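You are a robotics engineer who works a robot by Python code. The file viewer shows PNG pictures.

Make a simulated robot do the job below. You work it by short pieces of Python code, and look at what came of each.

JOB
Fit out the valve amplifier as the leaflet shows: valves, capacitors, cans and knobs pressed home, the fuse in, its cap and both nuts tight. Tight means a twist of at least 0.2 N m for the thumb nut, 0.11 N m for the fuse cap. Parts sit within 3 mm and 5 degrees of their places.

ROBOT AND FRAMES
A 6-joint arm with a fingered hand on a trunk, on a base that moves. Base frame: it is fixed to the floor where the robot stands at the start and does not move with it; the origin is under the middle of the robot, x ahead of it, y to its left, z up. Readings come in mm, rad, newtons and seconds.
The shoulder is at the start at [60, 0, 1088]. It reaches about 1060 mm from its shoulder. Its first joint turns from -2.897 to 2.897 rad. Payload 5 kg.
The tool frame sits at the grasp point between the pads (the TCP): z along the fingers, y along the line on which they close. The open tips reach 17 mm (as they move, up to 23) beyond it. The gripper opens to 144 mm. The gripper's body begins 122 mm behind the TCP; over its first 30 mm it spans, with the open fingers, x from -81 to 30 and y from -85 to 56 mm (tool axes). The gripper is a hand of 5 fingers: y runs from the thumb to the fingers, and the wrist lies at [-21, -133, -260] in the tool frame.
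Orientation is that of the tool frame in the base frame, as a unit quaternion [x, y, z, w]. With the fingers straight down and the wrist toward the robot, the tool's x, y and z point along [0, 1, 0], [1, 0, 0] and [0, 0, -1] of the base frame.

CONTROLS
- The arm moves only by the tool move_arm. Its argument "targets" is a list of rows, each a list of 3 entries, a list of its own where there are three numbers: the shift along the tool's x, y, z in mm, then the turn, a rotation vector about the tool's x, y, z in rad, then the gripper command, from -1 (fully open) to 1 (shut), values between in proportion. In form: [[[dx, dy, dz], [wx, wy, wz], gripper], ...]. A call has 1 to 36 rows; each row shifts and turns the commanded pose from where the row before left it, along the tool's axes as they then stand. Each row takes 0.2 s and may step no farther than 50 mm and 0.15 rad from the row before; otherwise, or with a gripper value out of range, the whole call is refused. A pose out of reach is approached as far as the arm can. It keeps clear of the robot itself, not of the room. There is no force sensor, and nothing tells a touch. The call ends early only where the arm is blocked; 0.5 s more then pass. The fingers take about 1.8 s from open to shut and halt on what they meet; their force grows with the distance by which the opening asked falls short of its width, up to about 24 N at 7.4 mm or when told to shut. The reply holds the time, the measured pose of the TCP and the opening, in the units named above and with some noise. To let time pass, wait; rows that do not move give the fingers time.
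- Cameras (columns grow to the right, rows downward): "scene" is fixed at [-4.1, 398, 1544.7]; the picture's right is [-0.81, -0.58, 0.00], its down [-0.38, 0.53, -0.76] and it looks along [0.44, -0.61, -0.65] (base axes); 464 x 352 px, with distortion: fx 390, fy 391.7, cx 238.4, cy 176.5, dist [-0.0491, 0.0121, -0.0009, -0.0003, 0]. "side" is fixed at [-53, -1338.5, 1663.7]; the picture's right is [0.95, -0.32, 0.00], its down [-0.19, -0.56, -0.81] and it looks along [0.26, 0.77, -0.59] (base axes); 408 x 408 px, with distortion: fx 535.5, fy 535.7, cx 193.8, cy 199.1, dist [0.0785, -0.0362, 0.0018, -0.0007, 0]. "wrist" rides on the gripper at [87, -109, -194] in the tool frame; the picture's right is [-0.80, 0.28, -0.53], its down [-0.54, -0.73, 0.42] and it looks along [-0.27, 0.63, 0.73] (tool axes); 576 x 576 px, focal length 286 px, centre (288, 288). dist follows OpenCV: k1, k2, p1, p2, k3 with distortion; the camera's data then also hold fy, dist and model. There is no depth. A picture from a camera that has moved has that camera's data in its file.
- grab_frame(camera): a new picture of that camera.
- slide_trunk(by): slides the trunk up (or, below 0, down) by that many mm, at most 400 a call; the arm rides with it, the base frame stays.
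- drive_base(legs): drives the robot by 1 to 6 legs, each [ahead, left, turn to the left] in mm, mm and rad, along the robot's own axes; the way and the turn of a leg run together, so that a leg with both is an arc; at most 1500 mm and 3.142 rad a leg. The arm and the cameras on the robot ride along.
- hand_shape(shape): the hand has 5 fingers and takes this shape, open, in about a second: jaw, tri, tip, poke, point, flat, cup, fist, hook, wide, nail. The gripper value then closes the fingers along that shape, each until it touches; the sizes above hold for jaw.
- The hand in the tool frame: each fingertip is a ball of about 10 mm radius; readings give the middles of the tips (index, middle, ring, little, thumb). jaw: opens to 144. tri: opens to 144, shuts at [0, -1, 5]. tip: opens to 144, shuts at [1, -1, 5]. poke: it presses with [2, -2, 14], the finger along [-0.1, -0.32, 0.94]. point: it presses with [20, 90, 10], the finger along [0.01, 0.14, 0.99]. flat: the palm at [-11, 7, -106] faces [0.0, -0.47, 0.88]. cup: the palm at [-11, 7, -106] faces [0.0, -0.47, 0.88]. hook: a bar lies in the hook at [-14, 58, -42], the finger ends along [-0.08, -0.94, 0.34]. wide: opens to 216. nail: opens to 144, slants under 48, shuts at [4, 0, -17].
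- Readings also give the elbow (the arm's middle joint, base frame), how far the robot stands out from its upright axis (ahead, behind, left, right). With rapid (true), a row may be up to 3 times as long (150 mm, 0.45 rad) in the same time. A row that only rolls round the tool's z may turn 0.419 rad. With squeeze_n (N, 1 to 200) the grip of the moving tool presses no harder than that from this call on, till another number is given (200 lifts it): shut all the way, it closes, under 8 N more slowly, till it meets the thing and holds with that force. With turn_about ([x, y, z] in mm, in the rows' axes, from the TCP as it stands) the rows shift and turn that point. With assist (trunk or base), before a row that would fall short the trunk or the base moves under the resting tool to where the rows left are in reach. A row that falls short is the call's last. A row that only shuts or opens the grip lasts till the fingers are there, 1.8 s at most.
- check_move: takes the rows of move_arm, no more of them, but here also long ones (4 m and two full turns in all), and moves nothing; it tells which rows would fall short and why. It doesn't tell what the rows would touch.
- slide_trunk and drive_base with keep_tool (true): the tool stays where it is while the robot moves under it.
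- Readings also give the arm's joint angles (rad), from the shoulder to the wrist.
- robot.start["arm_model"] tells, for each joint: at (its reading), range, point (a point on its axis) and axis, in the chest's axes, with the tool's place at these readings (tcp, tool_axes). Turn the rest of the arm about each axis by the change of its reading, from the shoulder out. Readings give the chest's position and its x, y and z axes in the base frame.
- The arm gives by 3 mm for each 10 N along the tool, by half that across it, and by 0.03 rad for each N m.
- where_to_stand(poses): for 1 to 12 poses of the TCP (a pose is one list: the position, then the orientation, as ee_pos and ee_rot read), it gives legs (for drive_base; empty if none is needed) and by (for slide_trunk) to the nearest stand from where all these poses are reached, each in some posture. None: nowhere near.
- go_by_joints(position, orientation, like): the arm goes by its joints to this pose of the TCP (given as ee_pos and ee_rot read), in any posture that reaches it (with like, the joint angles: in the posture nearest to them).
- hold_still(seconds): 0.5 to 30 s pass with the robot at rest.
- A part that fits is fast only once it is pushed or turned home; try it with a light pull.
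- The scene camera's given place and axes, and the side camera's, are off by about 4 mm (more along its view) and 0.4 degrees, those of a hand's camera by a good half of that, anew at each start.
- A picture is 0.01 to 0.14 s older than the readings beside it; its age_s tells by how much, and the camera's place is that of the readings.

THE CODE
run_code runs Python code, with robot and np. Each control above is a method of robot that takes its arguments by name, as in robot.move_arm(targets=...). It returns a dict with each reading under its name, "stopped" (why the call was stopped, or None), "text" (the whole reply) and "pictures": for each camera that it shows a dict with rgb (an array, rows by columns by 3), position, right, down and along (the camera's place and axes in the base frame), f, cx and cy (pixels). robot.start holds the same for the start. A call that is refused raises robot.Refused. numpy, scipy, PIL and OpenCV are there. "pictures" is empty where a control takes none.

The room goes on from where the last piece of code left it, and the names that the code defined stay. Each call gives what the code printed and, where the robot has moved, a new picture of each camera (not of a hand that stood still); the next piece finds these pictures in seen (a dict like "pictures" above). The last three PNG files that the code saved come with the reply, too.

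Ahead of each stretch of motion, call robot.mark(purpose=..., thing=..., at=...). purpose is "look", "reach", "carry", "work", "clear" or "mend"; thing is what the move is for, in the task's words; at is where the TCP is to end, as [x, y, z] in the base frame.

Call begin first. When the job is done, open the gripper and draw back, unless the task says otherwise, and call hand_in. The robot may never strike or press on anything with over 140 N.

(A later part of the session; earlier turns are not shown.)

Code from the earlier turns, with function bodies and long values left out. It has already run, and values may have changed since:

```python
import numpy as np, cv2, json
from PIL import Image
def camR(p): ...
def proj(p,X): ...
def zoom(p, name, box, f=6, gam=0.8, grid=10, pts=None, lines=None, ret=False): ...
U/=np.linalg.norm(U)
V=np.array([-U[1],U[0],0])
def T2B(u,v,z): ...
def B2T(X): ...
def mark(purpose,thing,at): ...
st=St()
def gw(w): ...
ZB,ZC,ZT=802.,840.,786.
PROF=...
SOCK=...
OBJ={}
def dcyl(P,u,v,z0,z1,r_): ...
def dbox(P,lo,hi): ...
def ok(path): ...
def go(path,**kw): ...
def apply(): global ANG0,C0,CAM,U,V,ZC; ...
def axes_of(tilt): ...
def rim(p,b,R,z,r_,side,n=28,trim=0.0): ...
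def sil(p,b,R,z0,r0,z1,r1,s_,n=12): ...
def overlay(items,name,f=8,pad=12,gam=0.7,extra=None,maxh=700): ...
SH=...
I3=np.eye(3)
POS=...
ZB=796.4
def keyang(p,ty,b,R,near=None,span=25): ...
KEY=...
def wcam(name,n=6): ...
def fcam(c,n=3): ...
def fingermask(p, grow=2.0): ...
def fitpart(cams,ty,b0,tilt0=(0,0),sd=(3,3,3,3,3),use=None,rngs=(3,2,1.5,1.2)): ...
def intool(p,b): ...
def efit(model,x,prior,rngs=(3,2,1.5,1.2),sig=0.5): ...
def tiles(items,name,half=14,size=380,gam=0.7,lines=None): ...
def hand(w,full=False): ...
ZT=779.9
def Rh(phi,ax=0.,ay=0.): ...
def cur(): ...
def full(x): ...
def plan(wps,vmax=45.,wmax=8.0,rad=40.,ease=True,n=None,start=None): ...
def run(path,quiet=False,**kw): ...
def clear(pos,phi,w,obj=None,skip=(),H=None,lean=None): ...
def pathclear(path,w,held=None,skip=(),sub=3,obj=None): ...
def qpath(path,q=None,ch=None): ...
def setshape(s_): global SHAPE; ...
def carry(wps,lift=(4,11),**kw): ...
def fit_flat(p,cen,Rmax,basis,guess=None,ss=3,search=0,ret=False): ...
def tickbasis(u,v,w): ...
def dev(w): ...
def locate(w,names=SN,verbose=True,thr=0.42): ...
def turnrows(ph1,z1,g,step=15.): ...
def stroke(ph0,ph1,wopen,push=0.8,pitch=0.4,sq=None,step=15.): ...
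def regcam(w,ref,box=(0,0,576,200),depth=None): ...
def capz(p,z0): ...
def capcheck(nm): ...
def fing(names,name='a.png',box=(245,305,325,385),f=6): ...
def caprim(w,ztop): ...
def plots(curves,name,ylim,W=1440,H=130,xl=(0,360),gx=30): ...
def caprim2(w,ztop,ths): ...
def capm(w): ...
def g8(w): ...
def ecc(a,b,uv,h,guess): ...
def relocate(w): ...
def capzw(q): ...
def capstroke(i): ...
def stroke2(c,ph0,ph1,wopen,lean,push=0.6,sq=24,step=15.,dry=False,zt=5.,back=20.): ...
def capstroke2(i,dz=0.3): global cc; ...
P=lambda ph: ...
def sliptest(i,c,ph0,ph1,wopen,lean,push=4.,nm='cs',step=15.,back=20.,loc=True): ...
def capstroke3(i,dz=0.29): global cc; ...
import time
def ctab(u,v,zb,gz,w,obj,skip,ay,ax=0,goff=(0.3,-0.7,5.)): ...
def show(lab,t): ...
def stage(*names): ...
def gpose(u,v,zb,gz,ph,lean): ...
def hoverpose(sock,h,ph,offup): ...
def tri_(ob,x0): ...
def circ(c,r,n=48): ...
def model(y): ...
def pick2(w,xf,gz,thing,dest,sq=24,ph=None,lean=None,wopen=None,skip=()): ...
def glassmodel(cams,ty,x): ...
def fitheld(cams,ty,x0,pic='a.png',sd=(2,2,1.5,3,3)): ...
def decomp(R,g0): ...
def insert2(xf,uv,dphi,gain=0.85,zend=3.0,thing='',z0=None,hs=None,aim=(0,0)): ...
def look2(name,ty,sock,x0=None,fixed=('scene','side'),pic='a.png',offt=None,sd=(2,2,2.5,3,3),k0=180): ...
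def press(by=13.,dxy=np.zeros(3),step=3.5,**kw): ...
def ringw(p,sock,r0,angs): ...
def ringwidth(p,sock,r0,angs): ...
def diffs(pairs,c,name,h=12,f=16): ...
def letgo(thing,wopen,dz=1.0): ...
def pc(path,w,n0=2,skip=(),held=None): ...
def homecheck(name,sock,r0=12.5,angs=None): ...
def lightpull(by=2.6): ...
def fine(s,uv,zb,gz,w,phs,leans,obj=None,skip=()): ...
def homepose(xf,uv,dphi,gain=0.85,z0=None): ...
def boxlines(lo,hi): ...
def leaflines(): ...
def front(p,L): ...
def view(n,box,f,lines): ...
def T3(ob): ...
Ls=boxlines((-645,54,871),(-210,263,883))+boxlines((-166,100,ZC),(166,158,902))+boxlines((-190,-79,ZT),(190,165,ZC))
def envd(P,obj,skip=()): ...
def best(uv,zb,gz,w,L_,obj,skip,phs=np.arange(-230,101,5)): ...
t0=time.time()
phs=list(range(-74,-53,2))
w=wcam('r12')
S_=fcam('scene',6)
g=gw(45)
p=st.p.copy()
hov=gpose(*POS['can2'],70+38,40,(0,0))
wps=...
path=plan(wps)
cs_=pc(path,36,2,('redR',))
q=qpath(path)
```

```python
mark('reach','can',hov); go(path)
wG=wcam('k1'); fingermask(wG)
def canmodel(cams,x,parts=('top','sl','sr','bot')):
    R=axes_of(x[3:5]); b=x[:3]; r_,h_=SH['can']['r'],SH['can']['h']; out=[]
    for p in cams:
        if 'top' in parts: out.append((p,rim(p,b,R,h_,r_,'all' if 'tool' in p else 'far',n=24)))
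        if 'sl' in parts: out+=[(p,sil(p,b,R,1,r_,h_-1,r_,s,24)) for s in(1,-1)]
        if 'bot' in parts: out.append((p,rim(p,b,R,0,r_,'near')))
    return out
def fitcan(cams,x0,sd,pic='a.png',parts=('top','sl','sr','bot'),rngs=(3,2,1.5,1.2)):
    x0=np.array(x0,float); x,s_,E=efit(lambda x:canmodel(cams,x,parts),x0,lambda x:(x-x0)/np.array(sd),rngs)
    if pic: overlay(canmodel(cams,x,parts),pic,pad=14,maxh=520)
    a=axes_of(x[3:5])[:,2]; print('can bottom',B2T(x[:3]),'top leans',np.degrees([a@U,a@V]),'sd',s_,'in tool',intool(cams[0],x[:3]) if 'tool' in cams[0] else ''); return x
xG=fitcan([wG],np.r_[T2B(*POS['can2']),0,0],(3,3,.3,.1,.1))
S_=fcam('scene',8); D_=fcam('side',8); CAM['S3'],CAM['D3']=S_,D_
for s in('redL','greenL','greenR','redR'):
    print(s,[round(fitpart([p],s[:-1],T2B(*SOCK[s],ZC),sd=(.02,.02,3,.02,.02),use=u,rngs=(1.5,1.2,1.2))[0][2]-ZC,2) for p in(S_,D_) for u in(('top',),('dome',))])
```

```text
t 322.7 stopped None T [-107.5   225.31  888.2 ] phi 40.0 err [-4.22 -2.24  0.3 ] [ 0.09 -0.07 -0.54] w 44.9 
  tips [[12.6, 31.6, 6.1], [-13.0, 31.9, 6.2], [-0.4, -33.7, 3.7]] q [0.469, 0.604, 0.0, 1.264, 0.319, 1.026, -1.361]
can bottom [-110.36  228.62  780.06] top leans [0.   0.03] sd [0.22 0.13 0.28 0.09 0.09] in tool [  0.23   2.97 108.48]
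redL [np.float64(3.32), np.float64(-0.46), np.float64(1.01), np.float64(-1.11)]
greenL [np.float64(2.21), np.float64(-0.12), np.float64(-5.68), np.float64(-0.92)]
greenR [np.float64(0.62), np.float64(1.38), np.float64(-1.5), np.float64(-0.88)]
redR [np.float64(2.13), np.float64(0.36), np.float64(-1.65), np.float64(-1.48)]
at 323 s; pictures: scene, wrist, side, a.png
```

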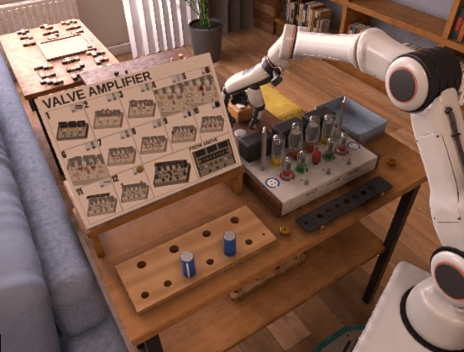

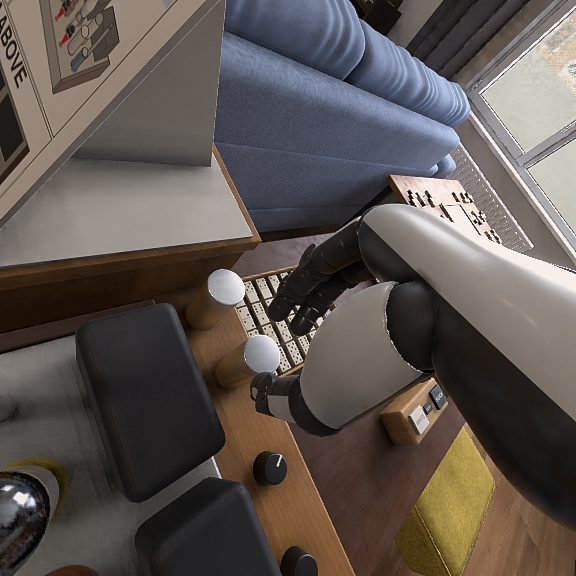

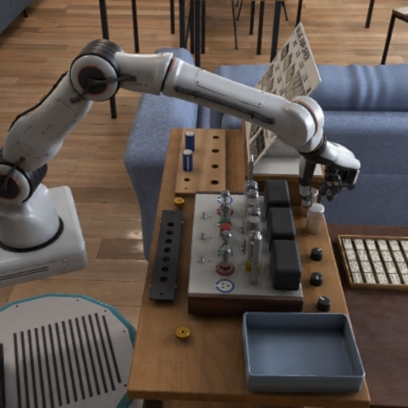

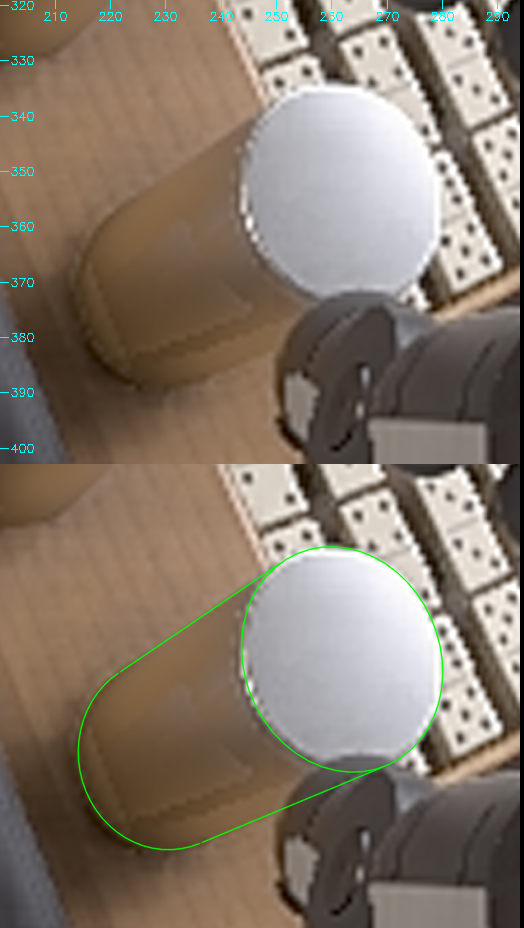

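```python
off,offup=pick2(wG,xG,70,'can',T2B(*SOCK['redL'],ZC+70),skip=('can2',),wopen=44)
OBJ.pop('can2'); phP=65.; BIAS=-1.5*U+2.0*V; hp=hoverpose('redL',76,phP,offup)+BIAS
wps=[(np.r_[st.p[:2],1035]+4*V,st.phi+3,1,45),(np.r_[hp[:2],1042],phP,1,35),(hp,phP,1)]
path=carry(wps); cs_=pathclear(path,32,('can',offup)); print(len(path),cs_)
assert cs_[0][0]>4 and cs_[1][0]>4 and 24<st.r['grip_width']<38
go(path)
def lookcan(name,sock,offt,fixed=('scene','side'),pic='a.png',sd=(2,2,1.0,2,2),parts=('top','sl','sr','bot')):
    w=wcam(name); locate(w); fingermask(w); cams=[w]
    for c_ in fixed: p=fcam(c_,4); fingermask(p); cams.append(p)
    t,R=w['tool']; x=fitcan(cams,np.r_[t+R@offt,0,0],sd,pic,parts); print('rel. socket',B2T(x[:3])-[*SOCK[sock],ZC],'lag',t[2]-st.p[2]); return x,cams
xG,cams=lookcan('k2','redL',off)
```

```text
way down (17.1, 'can1', 2)
t 325.0 stopped None T [-111.13  227.76  850.5 ] phi 40.0 err [-4.28 -1.09  0.89] [ 0.09 -0.07 -0.54] w 29.5 
  tips [[13.2, 21.7, 5.1], [-12.6, 20.2, 6.0], [0.7, -30.9, 3.9]] q [0.466, 0.642, 0.0, 1.297, 0.377, 0.953, -1.389]
14 ((12.3, 'post-1', 13), (13.5, 'redL', 13))
t 328.3 stopped None T [-105.33   -0.64  987.  ] phi 65.0 err [-3.24  0.53  2.73] [ 0.21 -0.09 -0.18] w 25.8 
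  tips [[13.0, 20.3, 6.6], [-13.1, 20.2, 5.1], [0.1, -27.9, 4.1]] q [0.579, 0.073, 0.0, 1.756, 0.257, 1.459, -1.972]
locate ['blueL', 'tL', 'tM'] [ 0.37 -0.44 -0.54 -0.03 -0.01 -0.01] maxres 0.6
can bottom [-101.1     0.6   915.95] top leans [-1.9 -1. ] sd [0.18 0.15 0.35 0.18 0.18] in tool [-1.41 -2.98 69.98]
rel. socket [ 2.9   0.6  77.68] lag 1.6727190503069096
at 328 s; pictures: scene, wrist, side, a.png
```

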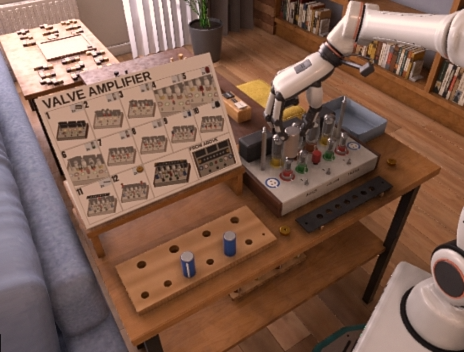

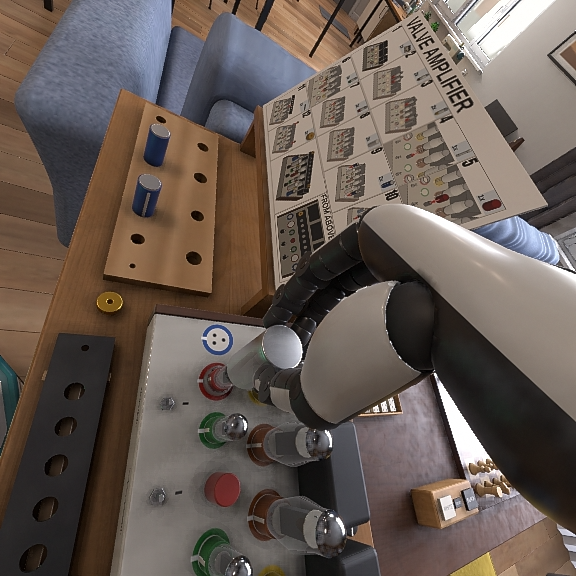

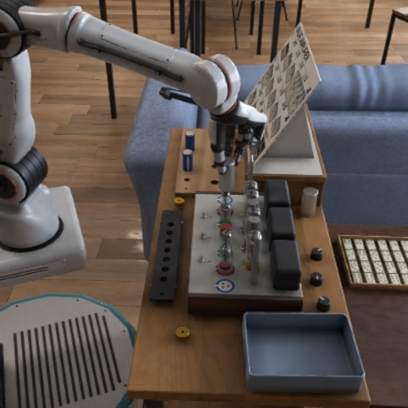

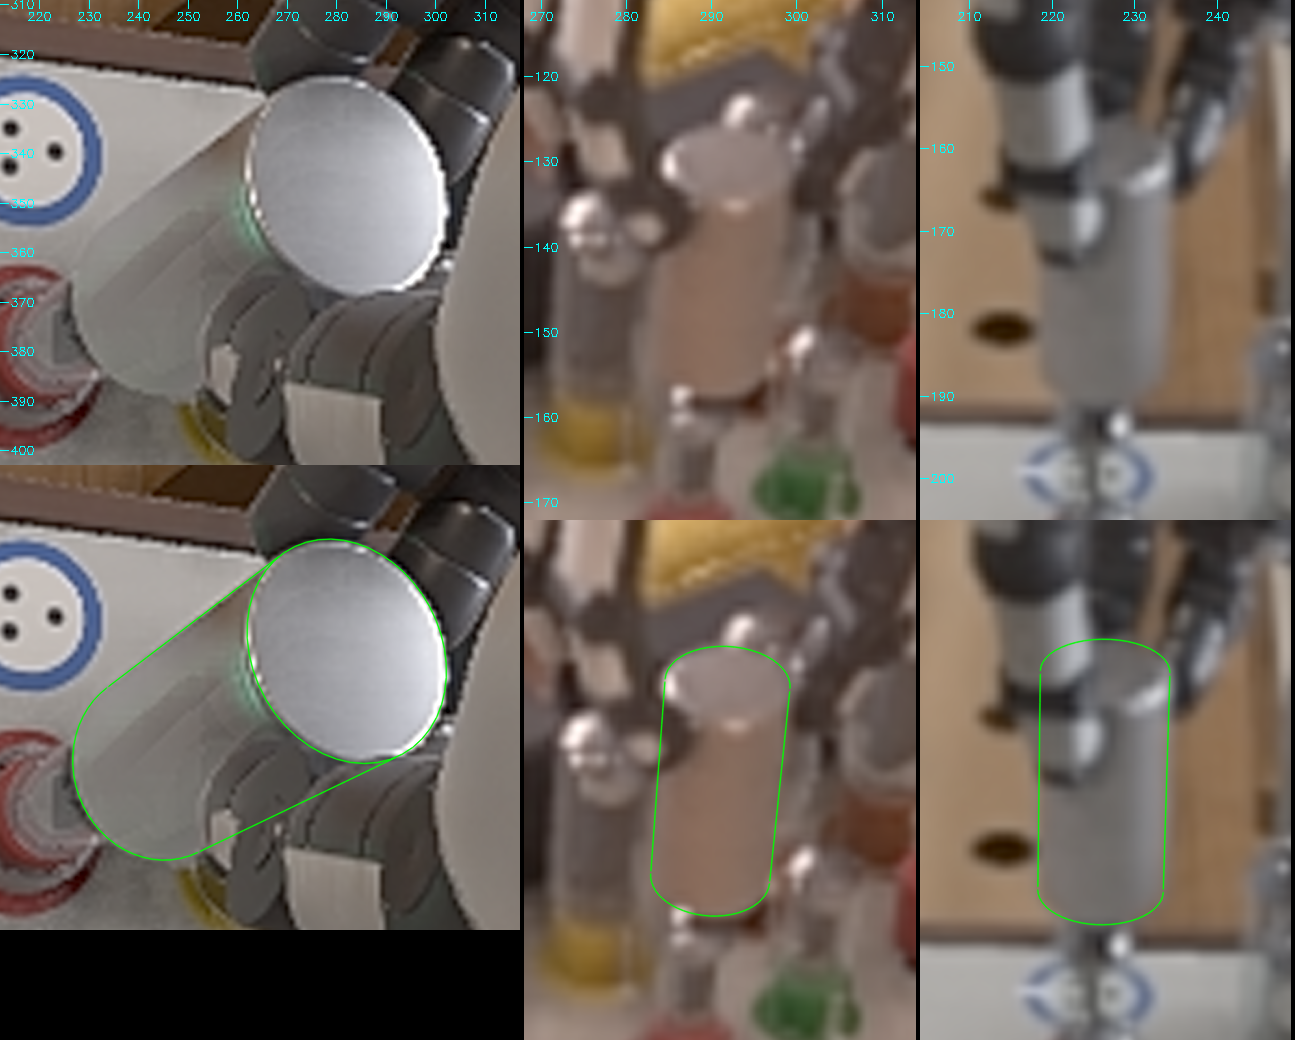

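```python
offm=intool(cams[0],xG[:3])
hp_,y=homepose(xG,SOCK['redL'],0,gain=1.0); print(y,[clear(hp_+[0,0,dz],y[0],w_,lean=y[1:],skip=('redL',)) for w_ in(27,40) for dz in(0,15,40)])
assert min(clear(hp_+[0,0,dz],y[0],40,lean=y[1:],skip=('redL',))[0] for dz in(0,15,40))>3
insert2(xG,SOCK['redL'],0,gain=1.0,thing='can',hs=[73,62,44,27,17,13.5])
xG,cams=lookcan('k3','redL',offm)
```

```text
[64.98 -1.3   1.71] [(5.0, 'post-1'), (5.6, 'post-1'), (7.2, 'post-1'), (5.1, 'post-1'), (6.1, 'post-1'), (6.8, 'post-1')]
new phi, lean [64.98 -1.3   1.71]
t 329.8 stopped None T [-104.27    0.2   920.8 ] phi 65.0 err [-3.63 -1.14  0.63] [ 0.32 -0.05 -0.08] w 25.9 
  tips [[13.0, 20.3, 6.6], [-13.1, 20.2, 5.1], [0.1, -27.9, 4.1]] q [0.592, 0.14, 0.0, 1.848, 0.36, 1.349, -2.042]
locate ['blueL', 'tL', 'tM'] [-0.02 -0.42  0.06 -0.01  0.   -0.03] maxres 0.4
can bottom [-104.15   -0.64  850.99] top leans [-0.08  0.61] sd [0.18 0.13 0.34 0.16 0.18] in tool [-0.83 -3.24 70.09]
rel. socket [-0.15 -0.64 12.72] lag 0.953691565570125
at 330 s; pictures: scene, wrist, side, a.png
```

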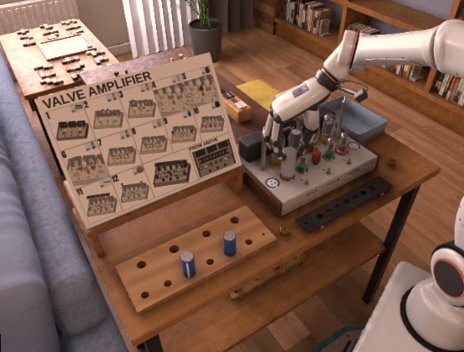

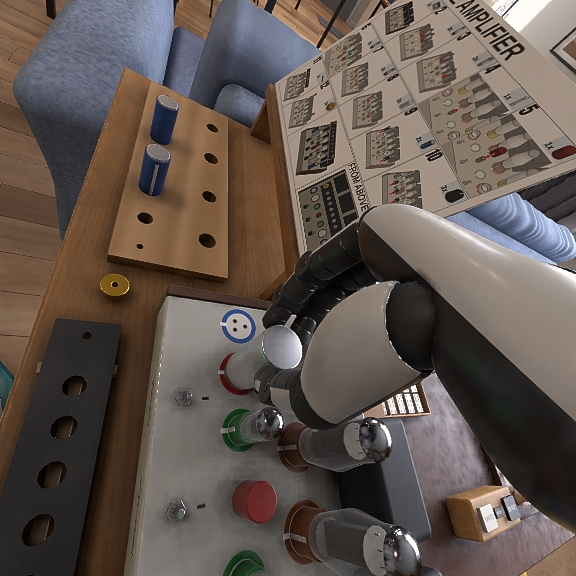

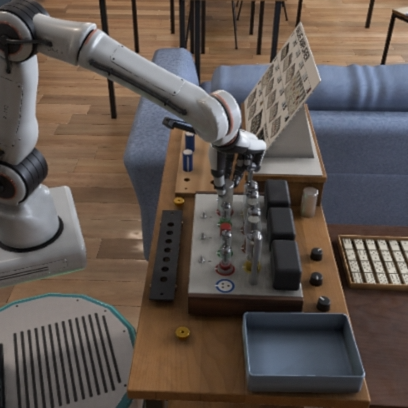

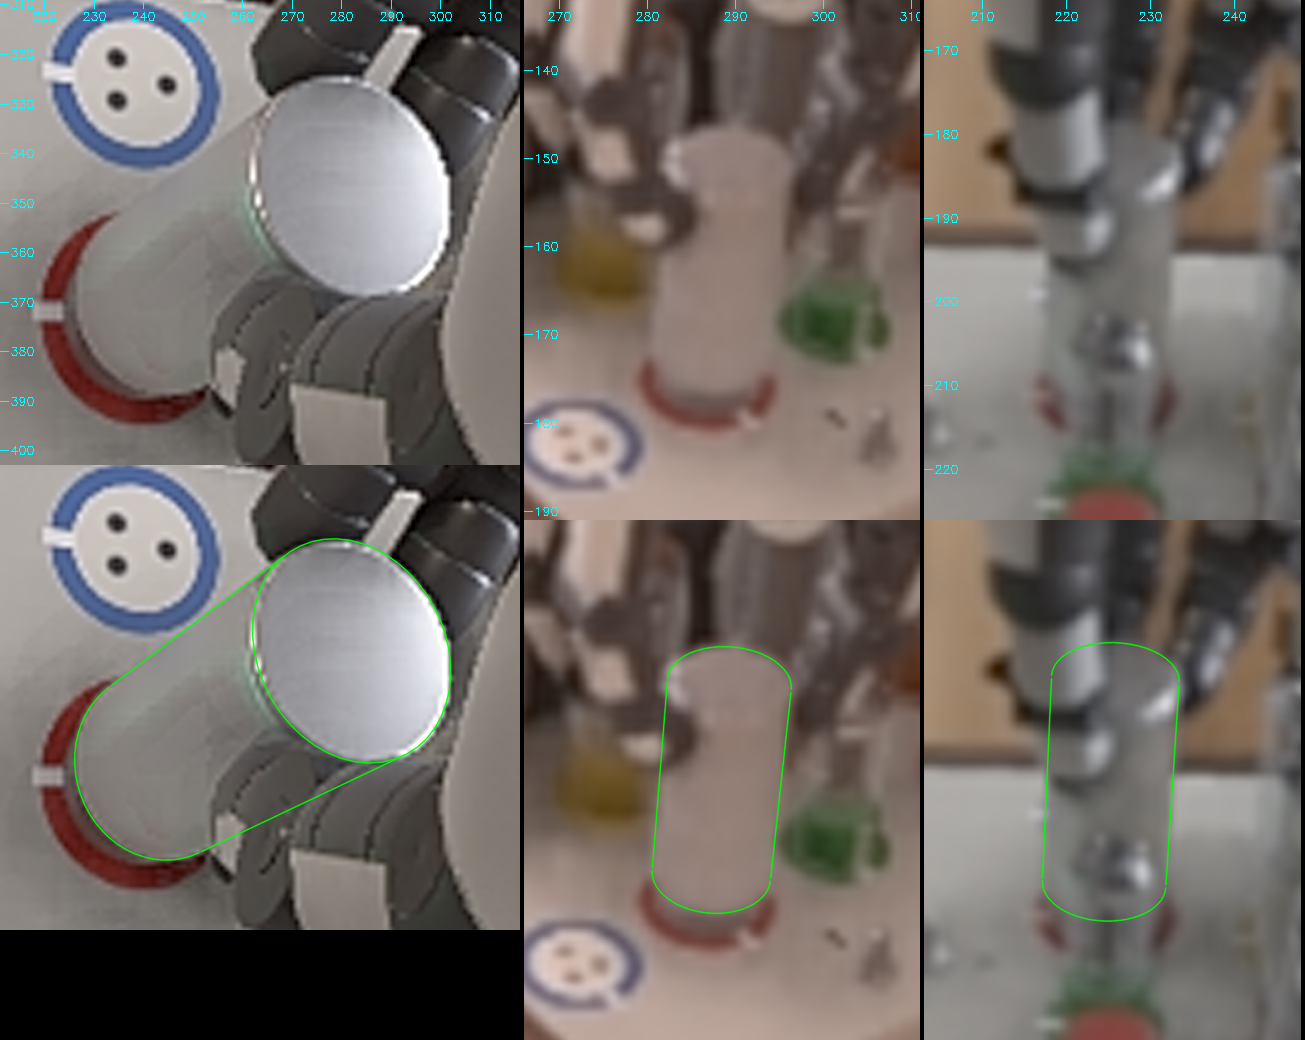

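```python
offm=intool(cams[0],xG[:3])
insert2(xG,SOCK['redL'],0,gain=0.4,thing='can',hs=[11,8,5,2,-1],aim=(0,-0.2))
A0=homecheck('k4','redL'); cr=T2B(*SOCK['redL'],ZC)
tiles([(A0[0],cr+[0,0,6]),(A0[1],cr+[0,0,6])],'a.png',half=24,size=480,lines=lambda p:[rim(p,cr,I3,0,18.5,'near')])
for v in('k2','k3','k4'):
    y,s_,it=fitpart([CAM[v]],'blue',T2B(*POS['blue2']),sd=(3,3,0.3,.1,.1)); print('blue2',B2T(y[:3])-POS['blue2'],np.round(keyang(CAM[v],'blue',y[:3],I3,KEY['blue2'])[:3],1))
```

```text
new phi, lean [64.99 -1.43  1.51]
t 331.3 stopped None T [-105.5     1.44  907.8 ] phi 65.0 err [-2.09 -0.21  1.32] [ 0.23  0.13 -0.08] w 27.5 
  tips [[13.2, 21.5, 5.3], [-11.9, 19.9, 4.6], [0.1, -27.9, 4.1]] q [0.592, 0.15, 0.0, 1.868, 0.38, 1.319, -2.056]
dev u,v,z [ 1.69 -2.04  1.75] rot [ 0.22  0.14 -0.16]
base by hand [-0.04 -0.54 -0.19]
blue2 [-0.32 -0.51 -0.14] [-84.8  41.9   8.5]
blue2 [-0.61 -0.53 -0.16] [-84.9  45.1   8. ]
blue2 [-0.9  -0.39 -0.16] [-85.2  45.7   8.5]
at 331 s; pictures: scene, wrist, side, a.png
```

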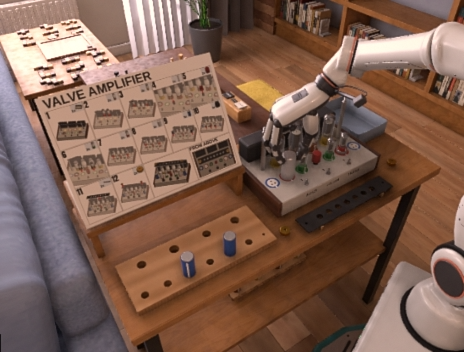

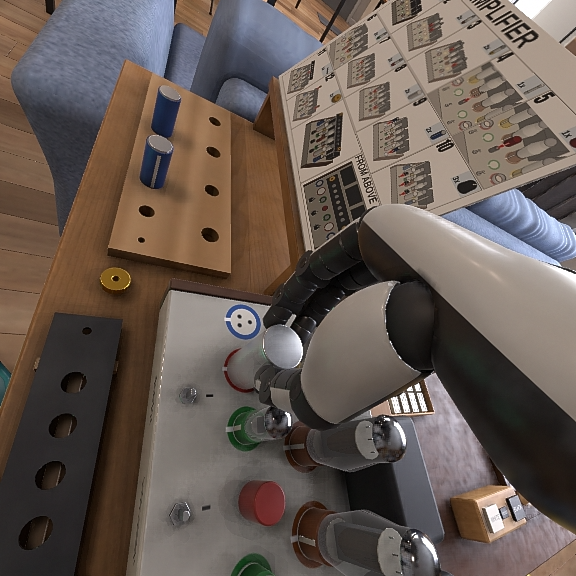

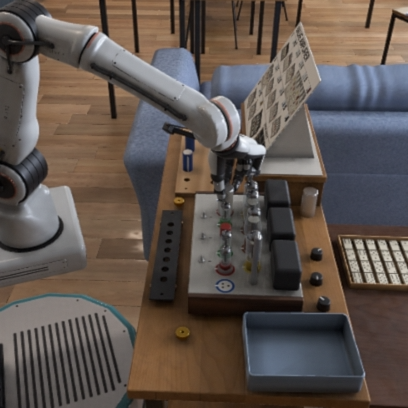

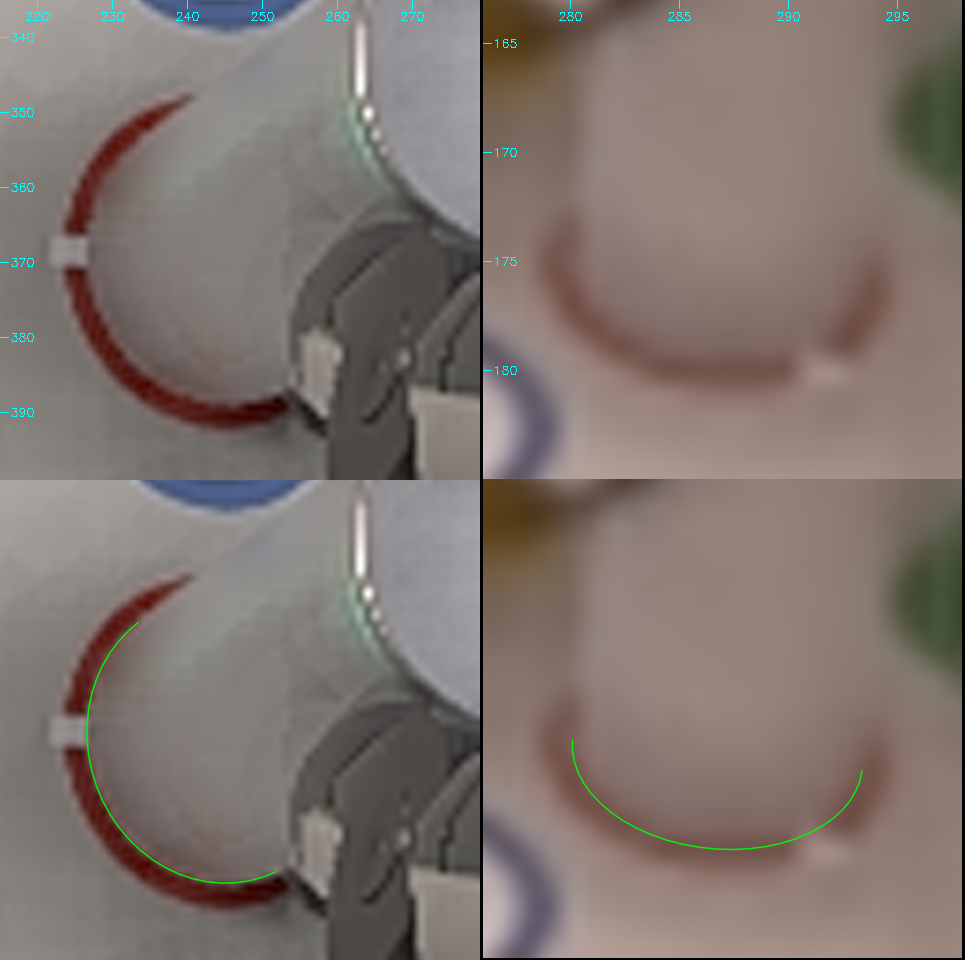

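```python
press(11,step=4); A_=homecheck('k5','redL')
lightpull(3.0); B_=homecheck('k6','redL')
diffs([(A_[1],B_[1]),(A_[0],B_[0])],cr+[0,0,8],'a.png',h=14,f=14)
```

```text
t 332.3 stopped None T [-104.49    0.22  906.9 ] phi 65.0 err [-3.59 -0.71 10.42] [ 0.29 -0.02 -0.08] w 27.2 
  tips [[13.2, 21.5, 5.3], [-13.2, 20.2, 5.1], [0.0, -26.1, 3.6]] q [0.592, 0.154, 0.0, 1.869, 0.386, 1.314, -2.058]
dev u,v,z [ 1.72 -1.98 10.47] rot [ 0.21  0.01 -0.19]
base by hand [-0.05 -0.33 -1.47]
dev u,v,z [ 1.95 -2.38 -1.34] rot [ 0.15  0.28 -0.12]
base by hand [ 0.37 -1.    0.72]
at 333 s; pictures: scene, wrist, side, a.png
```

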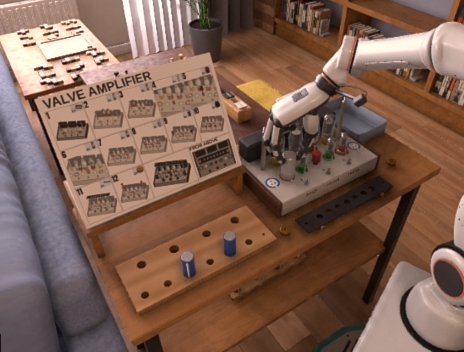

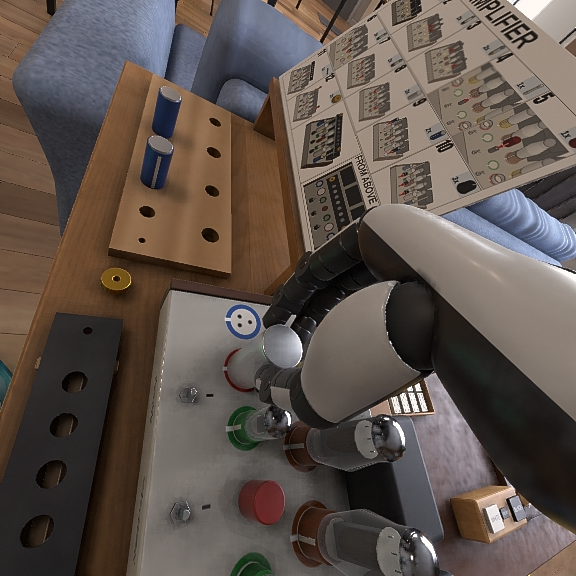

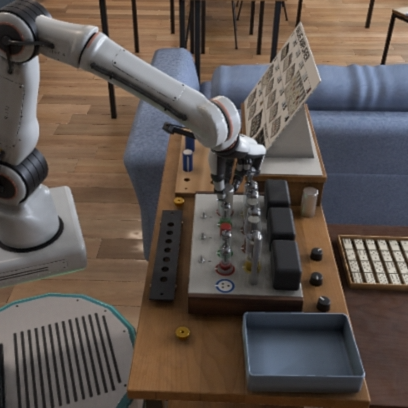

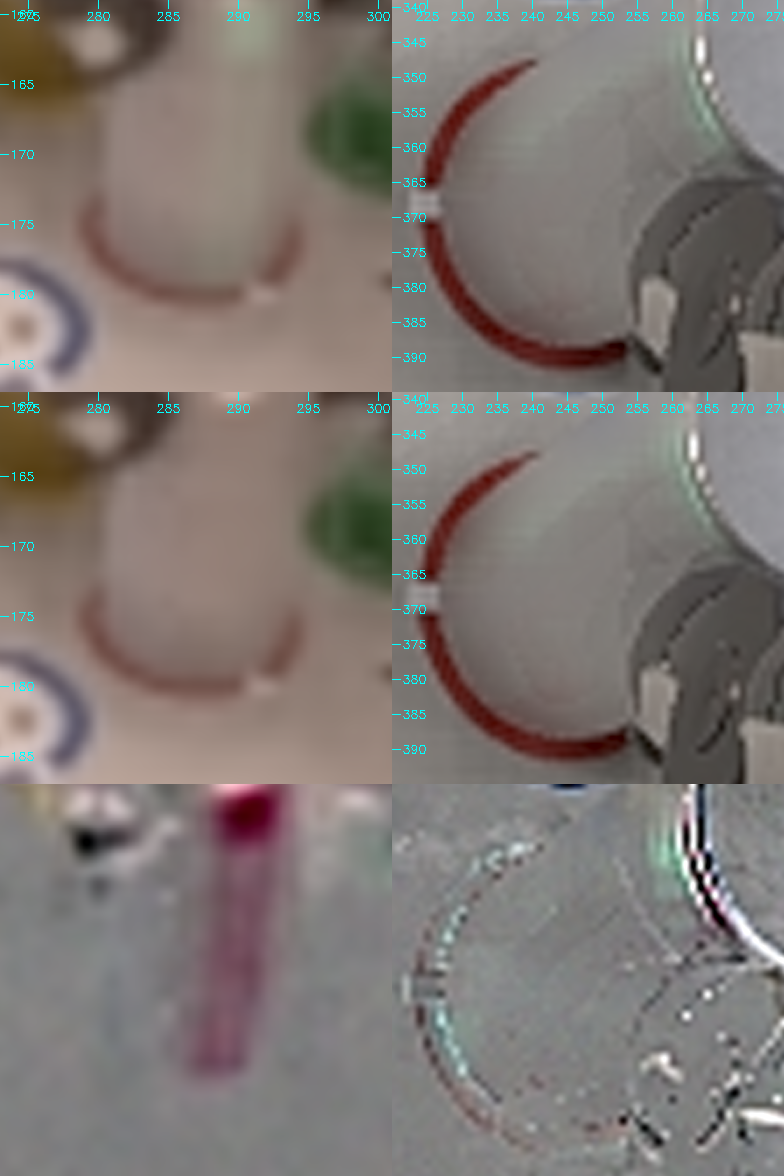

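```python
OBJ.pop('redL'); OBJ['canL']=['can',*SOCK['redL'],ZC]
for L_,ph in [((0,0),0),((0,0),-3),((0,3),-3),((0,3),0),((0,5),-4),((-3,4),-8)]:
    gp=gpose(*POS['can1'],70,ph,L_)
    print(L_,ph,[(dz,du,)+clear(gp+[0,0,dz]+du*U,ph,44,skip=('can1',),lean=L_) for dz,du in[(0,0),(15,0),(30,0),(45,3),(60,10),(100,30),(150,50)]])
gp=gpose(*POS['can1'],70,0,(0,0)); pts,rs=hand(44); P_=B2T(pts@Rh(0).T+gp); D_=envd(P_,OBJ,('can1',))
for k in('stand','leaflet','trafo'): i=np.argmin(D_[k]-rs); print(k,round((D_[k]-rs)[i],1),pts[i],rs[i])
```

```text
(0, 0) 0 [(0, 0, 8.5, 'stand'), (15, 0, 6.4, 'stand'), (30, 0, 6.3, 'stand'), (45, 3, 9.9, 'stand'), (60, 10, 20.4, 'leaflet'), (100, 30, 37.7, 'leaflet'), (150, 50, 54.3, 'leaflet')]
(0, 0) -3 [(0, 0, 5.2, 'leaflet'), (15, 0, 7.1, 'leaflet'), (30, 0, 7.7, 'leaflet'), (45, 3, 11.5, 'stand'), (60, 10, 18.1, 'leaflet'), (100, 30, 36.4, 'leaflet'), (150, 50, 54.3, 'leaflet')]
(0, 3) -3 [(0, 0, 7.8, 'leaflet'), (15, 0, 8.9, 'stand'), (30, 0, 8.0, 'stand'), (45, 3, 11.7, 'stand'), (60, 10, 22.6, 'trafo'), (100, 30, 44.5, 'leaflet'), (150, 50, 61.8, 'leaflet')]
(0, 3) 0 [(0, 0, 8.5, 'trafo'), (15, 0, 6.8, 'stand'), (30, 0, 6.3, 'stand'), (45, 3, 10.1, 'stand'), (60, 10, 22.0, 'trafo'), (100, 30, 45.7, 'leaflet'), (150, 50, 61.7, 'leaflet')]
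(0, 5) -4 [(0, 0, 8.3, 'leaflet'), (15, 0, 9.8, 'stand'), (30, 0, 8.6, 'stand'), (45, 3, 12.4, 'stand'), (60, 10, 22.7, 'trafo'), (100, 30, 45.9, 'trafo'), (150, 50, 65.6, 'leaflet')]
(-3, 4) -8 [(0, 0, 8.5, 'leaflet'), (15, 0, 11.9, 'stand'), (30, 0, 10.8, 'stand'), (45, 3, 15.0, 'stand'), (60, 10, 22.1, 'trafo'), (100, 30, 41.8, 'leaflet'), (150, 50, 59.9, 'leaflet')]
stand 8.5 [ 12.    49.07 -16.96] 10.5
leaflet 9.3 [  87. -109. -194.] 25.0
trafo 10.7 [  0.   -52.2  -49.47] 11.5
at 333 s; pictures: none, as the robot has not moved
```

```python
letgo('can',41)
LN=(0,4); g=gw(45); p=st.p.copy(); hov=gpose(*POS['can1'],70+32,-3.5,LN)
wps=[(p+[0,0,105],st.phi,gw(42),35),(T2B(-110,190,1025),15,g,60,LN),(hov+[0,0,45]+22*U,-3.5,g,25),(hov,-3.5,g)]
path=plan(wps); cs_=pc(path,43,2,('canL',)); print(len(path),cs_); q=qpath(path); print(q.min(0),q.max(0))
assert min(cs_[0][0],cs_[1][0])>3.5
mark('reach','can',hov); go(path)
wG=wcam('k7'); fingermask(wG); dev(wG); xG=fitcan([wG],np.r_[T2B(*POS['can1']),0,0],(3,3,.3,.1,.1))
```

```text
14 ((5.3, 'post-1', 0), (5.6, 'post-1', 0))
[ 0.24  0.11  0.    1.38 -0.27  0.62 -2.03] [0.59 0.48 0.   1.83 0.35 1.5  0.13]
t 337.4 stopped None T [-177.88  222.    883.1 ] phi -3.5 err [-2.14 -2.31  1.23] [ 0.22 -0.08 -0.12] w 42.7 
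  tips [[13.0, 32.8, 5.9], [-11.7, 32.9, 5.0], [-0.3, -33.8, 3.6]] q [0.241, 0.466, 0.0, 1.492, -0.267, 0.623, 0.127]
dev u,v,z [ 2.39 -0.89  1.62] rot [ 0.21 -0.05 -0.13]
can bottom [-182.66  223.28  779.9 ] top leans [-0.  0.] sd [0.94 1.2  0.3  0.1  0.1 ] in tool [ -3.33   0.81 103.62]
at 337 s; pictures: scene, wrist, side, a.png
```

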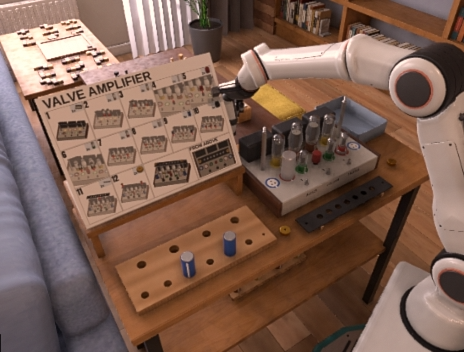

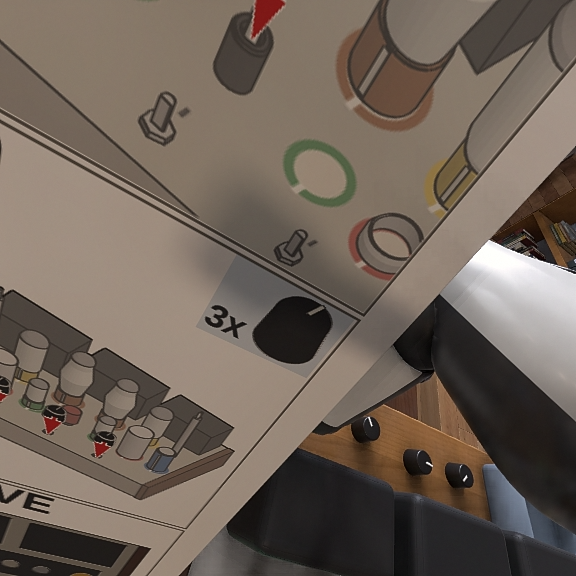

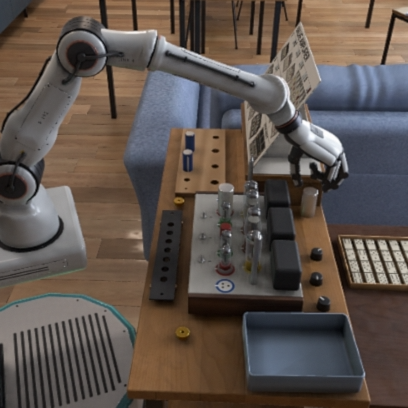

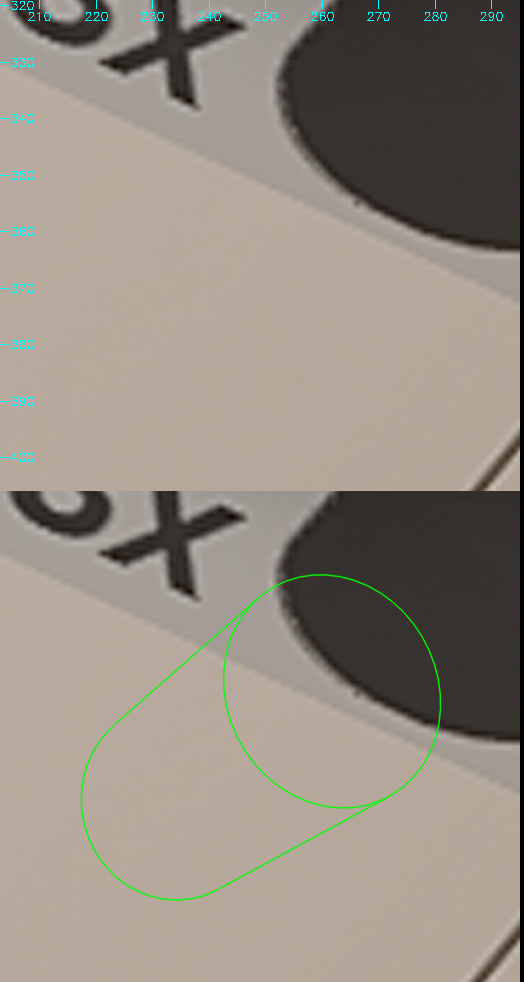

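```python
S_=fcam('scene',6); D_=fcam('side',6); t,R=wG['tool']
y=fitcan([CAM['k1']],np.r_[T2B(*POS['can1']),0,0],(3,3,.3,.1,.1),None)
tips=np.array(st.r['fingertips'])@R.T+t; campos=wG['position']; print('camera',B2T(campos),'gap to leaflet plane',(B2T(campos)-[0,61.6,885])@[0,-0.865,0.502])
def sph(p,c,r_): Rc=camR(p); th=np.linspace(0,6.3,30); return c+r_*(np.cos(th)[:,None]*Rc[0]+np.sin(th)[:,None]*Rc[1])
c1=T2B(*POS['can1'])
Image.fromarray(np.hstack([zoom(D_,None,(262,105,358,225),7,.7,ret=True,lines=[proj(D_,L) for L in [sph(D_,q_,10) for q_ in tips[[0,1,4]]]+[sph(D_,campos,25),rim(D_,c1,I3,74.6,18.5,'all')]]),
  zoom(S_,None,(195,45,291,165),7,.7,ret=True,lines=[proj(S_,sph(S_,campos,25))])])).save('a.png')
```

```text
can bottom [-181.    223.23  780.13] top leans [-0.05  0.03] sd [0.21 0.11 0.27 0.09 0.09] in tool [ 58.19  43.71 108.61]
camera [-254.41  118.69 1081.97] gap to leaflet plane 49.494351535964384
at 337 s; pictures: a.png
```

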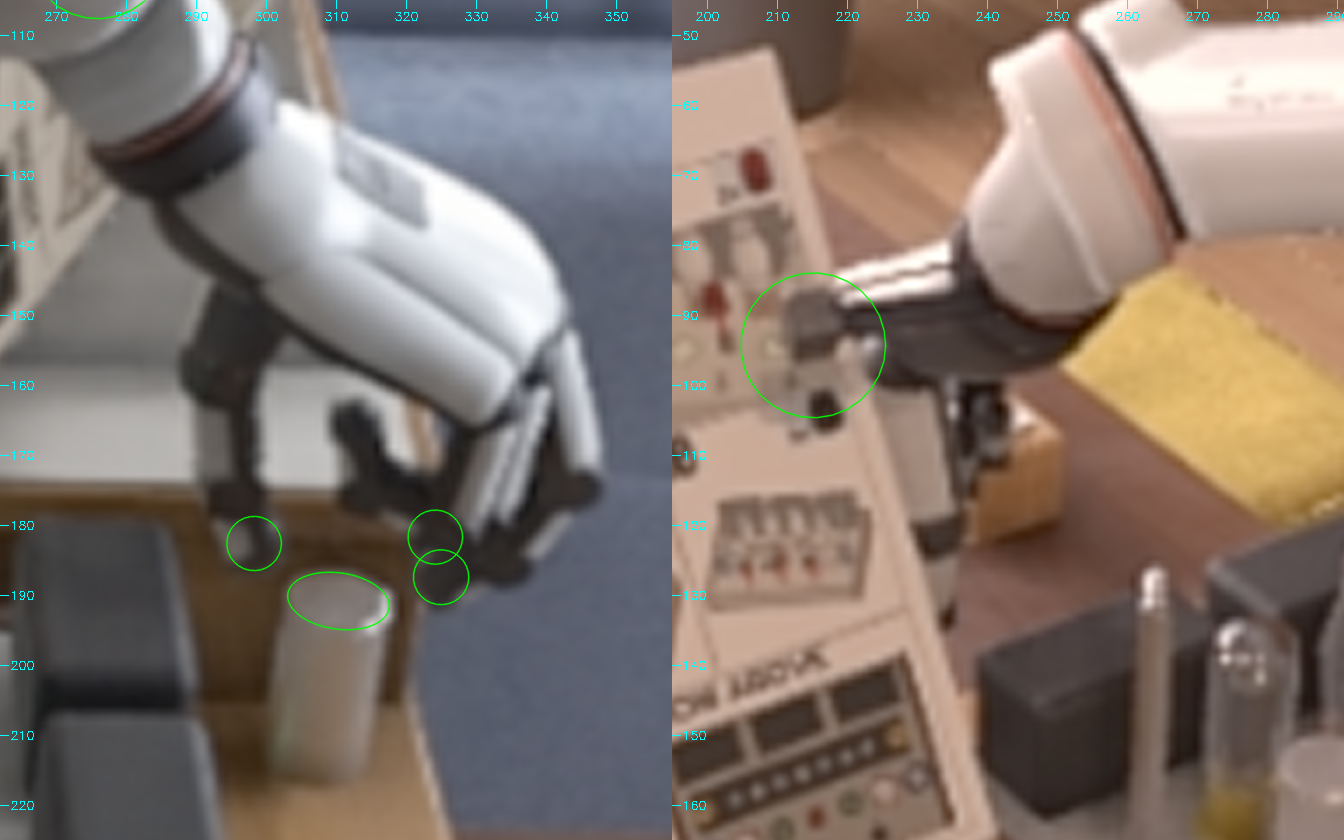

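```python
xG=np.r_[T2B(-181.2,222.9,ZT),0,0]
off,offup=pick2(wG,xG,70,'can',T2B(*SOCK['redR'],ZC+70),skip=('can1',),wopen=45)
OBJ.pop('can1'); phP=-63.; hp=hoverpose('redR',76,phP,offup)-1.5*U+3*V
wps=[(st.p+[0,0,45]+14*U,st.phi,1,20),(T2B(-95,222,1045),-15,1,60),(np.r_[(hp-12*U)[:2],1062],phP,1,45),(hp+[0,0,20],phP,1,10),(hp,phP,1)]
c_=cur(); c_[4]=1; path=[c_+np.r_[1*U[:2],4,0,0,0,0],c_+np.r_[3*U[:2],11,0,0,0,0]]; path+=plan(wps,start=path[-1])
cs_=pathclear(path,30,('can',offup)); print(len(path),cs_)
assert cs_[0][0]>4 and cs_[1][0]>4 and 24<st.r['grip_width']<38
go(path); xG,cams=lookcan('k8','redR',off)
```

```text
way down (6.4, 'leaflet', 3)
t 340.0 stopped None T [-179.94  222.06  849.8 ] phi -3.5 err [-3.3  -1.89  1.06] [ 0.22 -0.08 -0.12] w 26.7 
  tips [[11.8, 23.1, 6.9], [-13.5, 22.6, 5.0], [-0.5, -26.1, 4.0]] q [0.237, 0.499, 0.0, 1.529, -0.265, 0.543, 0.171]
16 ((7.0, 'leaflet', 0), (10.3, 'stand', 0))
t 343.6 stopped None T [107.02  -2.15 984.5 ] phi -63.0 err [-5.86 -1.59  0.26] [ 0.26 -0.12  0.09] w 26.8 
  tips [[11.8, 23.1, 6.9], [-13.5, 22.6, 5.0], [-0.5, -26.1, 4.0]] q [0.562, -0.099, 0.0, 1.946, -0.869, 1.056, 0.922]
locate ['tM', 'tR'] [ 0.85 -0.02  0.13 -0.   -0.03 -0.01] maxres 0.2
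can bottom [106.53  -1.1  916.01] top leans [-0.7   1.19] sd [0.13 0.2  0.36 0.2  0.15] in tool [-5.48  0.04 69.29]
rel. socket [ 2.53 -1.1  77.74] lag 1.2783359325281936
at 344 s; pictures: scene, wrist, side, a.png
```

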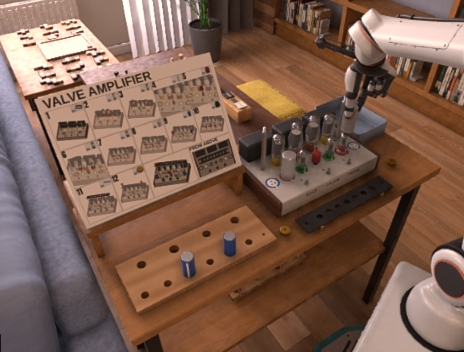

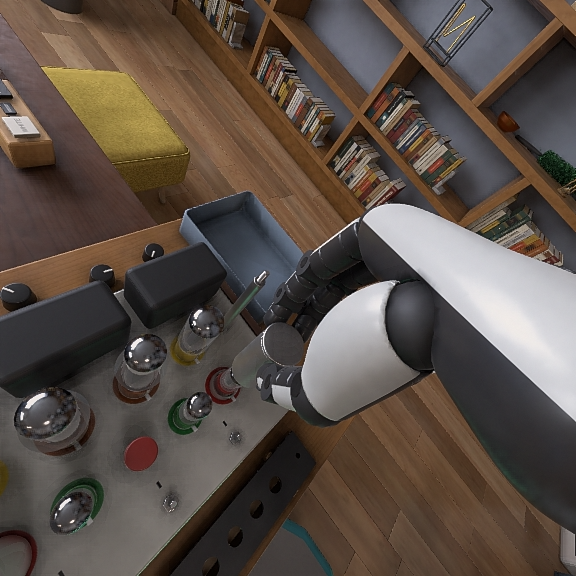

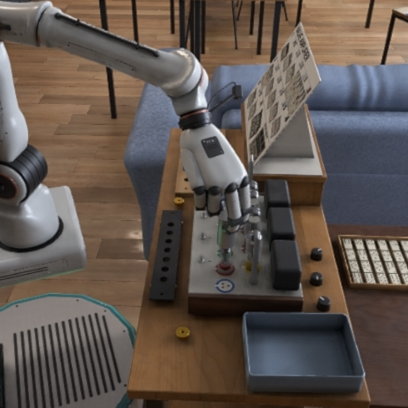

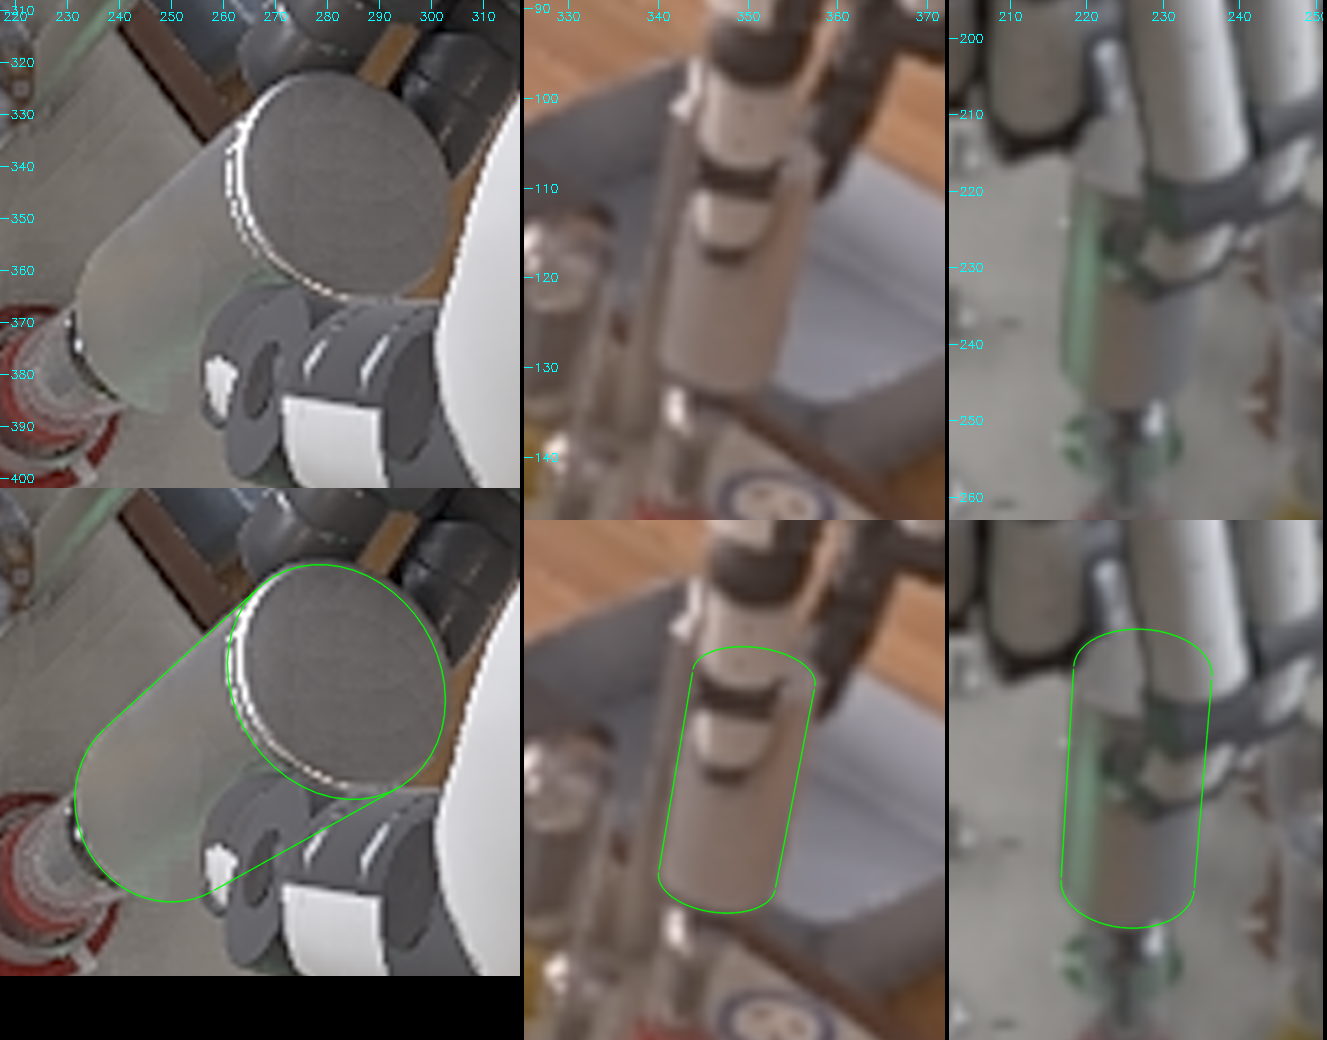

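```python
offm=intool(cams[0],xG[:3])
hp_,y=homepose(xG,SOCK['redR'],0,gain=0.6); cl=[clear(hp_+[0,0,dz],y[0],w_,lean=y[1:],skip=('redR',)) for w_ in(27,40) for dz in(0,15,40)]; print(y,cl)
assert min(c_[0] for c_ in cl)>3
insert2(xG,SOCK['redR'],0,gain=0.6,thing='can',hs=[73,62,44,27,17,13.5])
xG,cams=lookcan('k9','redR',offm)
```

```text
[-63.     0.05   4.83] [(10.3, 'greenR'), (12.1, 'post1'), (15.6, 'post1'), (7.0, 'greenR'), (11.2, 'post1'), (13.1, 'post1')]
new phi, lean [-63.     0.05   4.83]
t 345.1 stopped None T [103.17  -1.07 921.5 ] phi -63.0 err [-4.43 -0.18  1.43] [ 0.06  0.01 -0.26] w 26.7 
  tips [[11.8, 23.1, 6.9], [-13.5, 22.6, 5.0], [-0.5, -26.1, 4.0]] q [0.555, -0.056, 0.0, 2.066, -0.915, 0.899, 1.121]
locate ['tM', 'tR'] [ 0.66 -0.51 -0.36 -0.02 -0.01 -0.05] maxres 0.3
can bottom [102.67   0.14 851.47] top leans [2.06 0.55] sd [0.13 0.18 0.34 0.18 0.15] in tool [-5.3  -0.42 69.59]
rel. socket [-1.33  0.14 13.2 ] lag 1.19978564083317
at 345 s; pictures: scene, wrist, side, a.png
```

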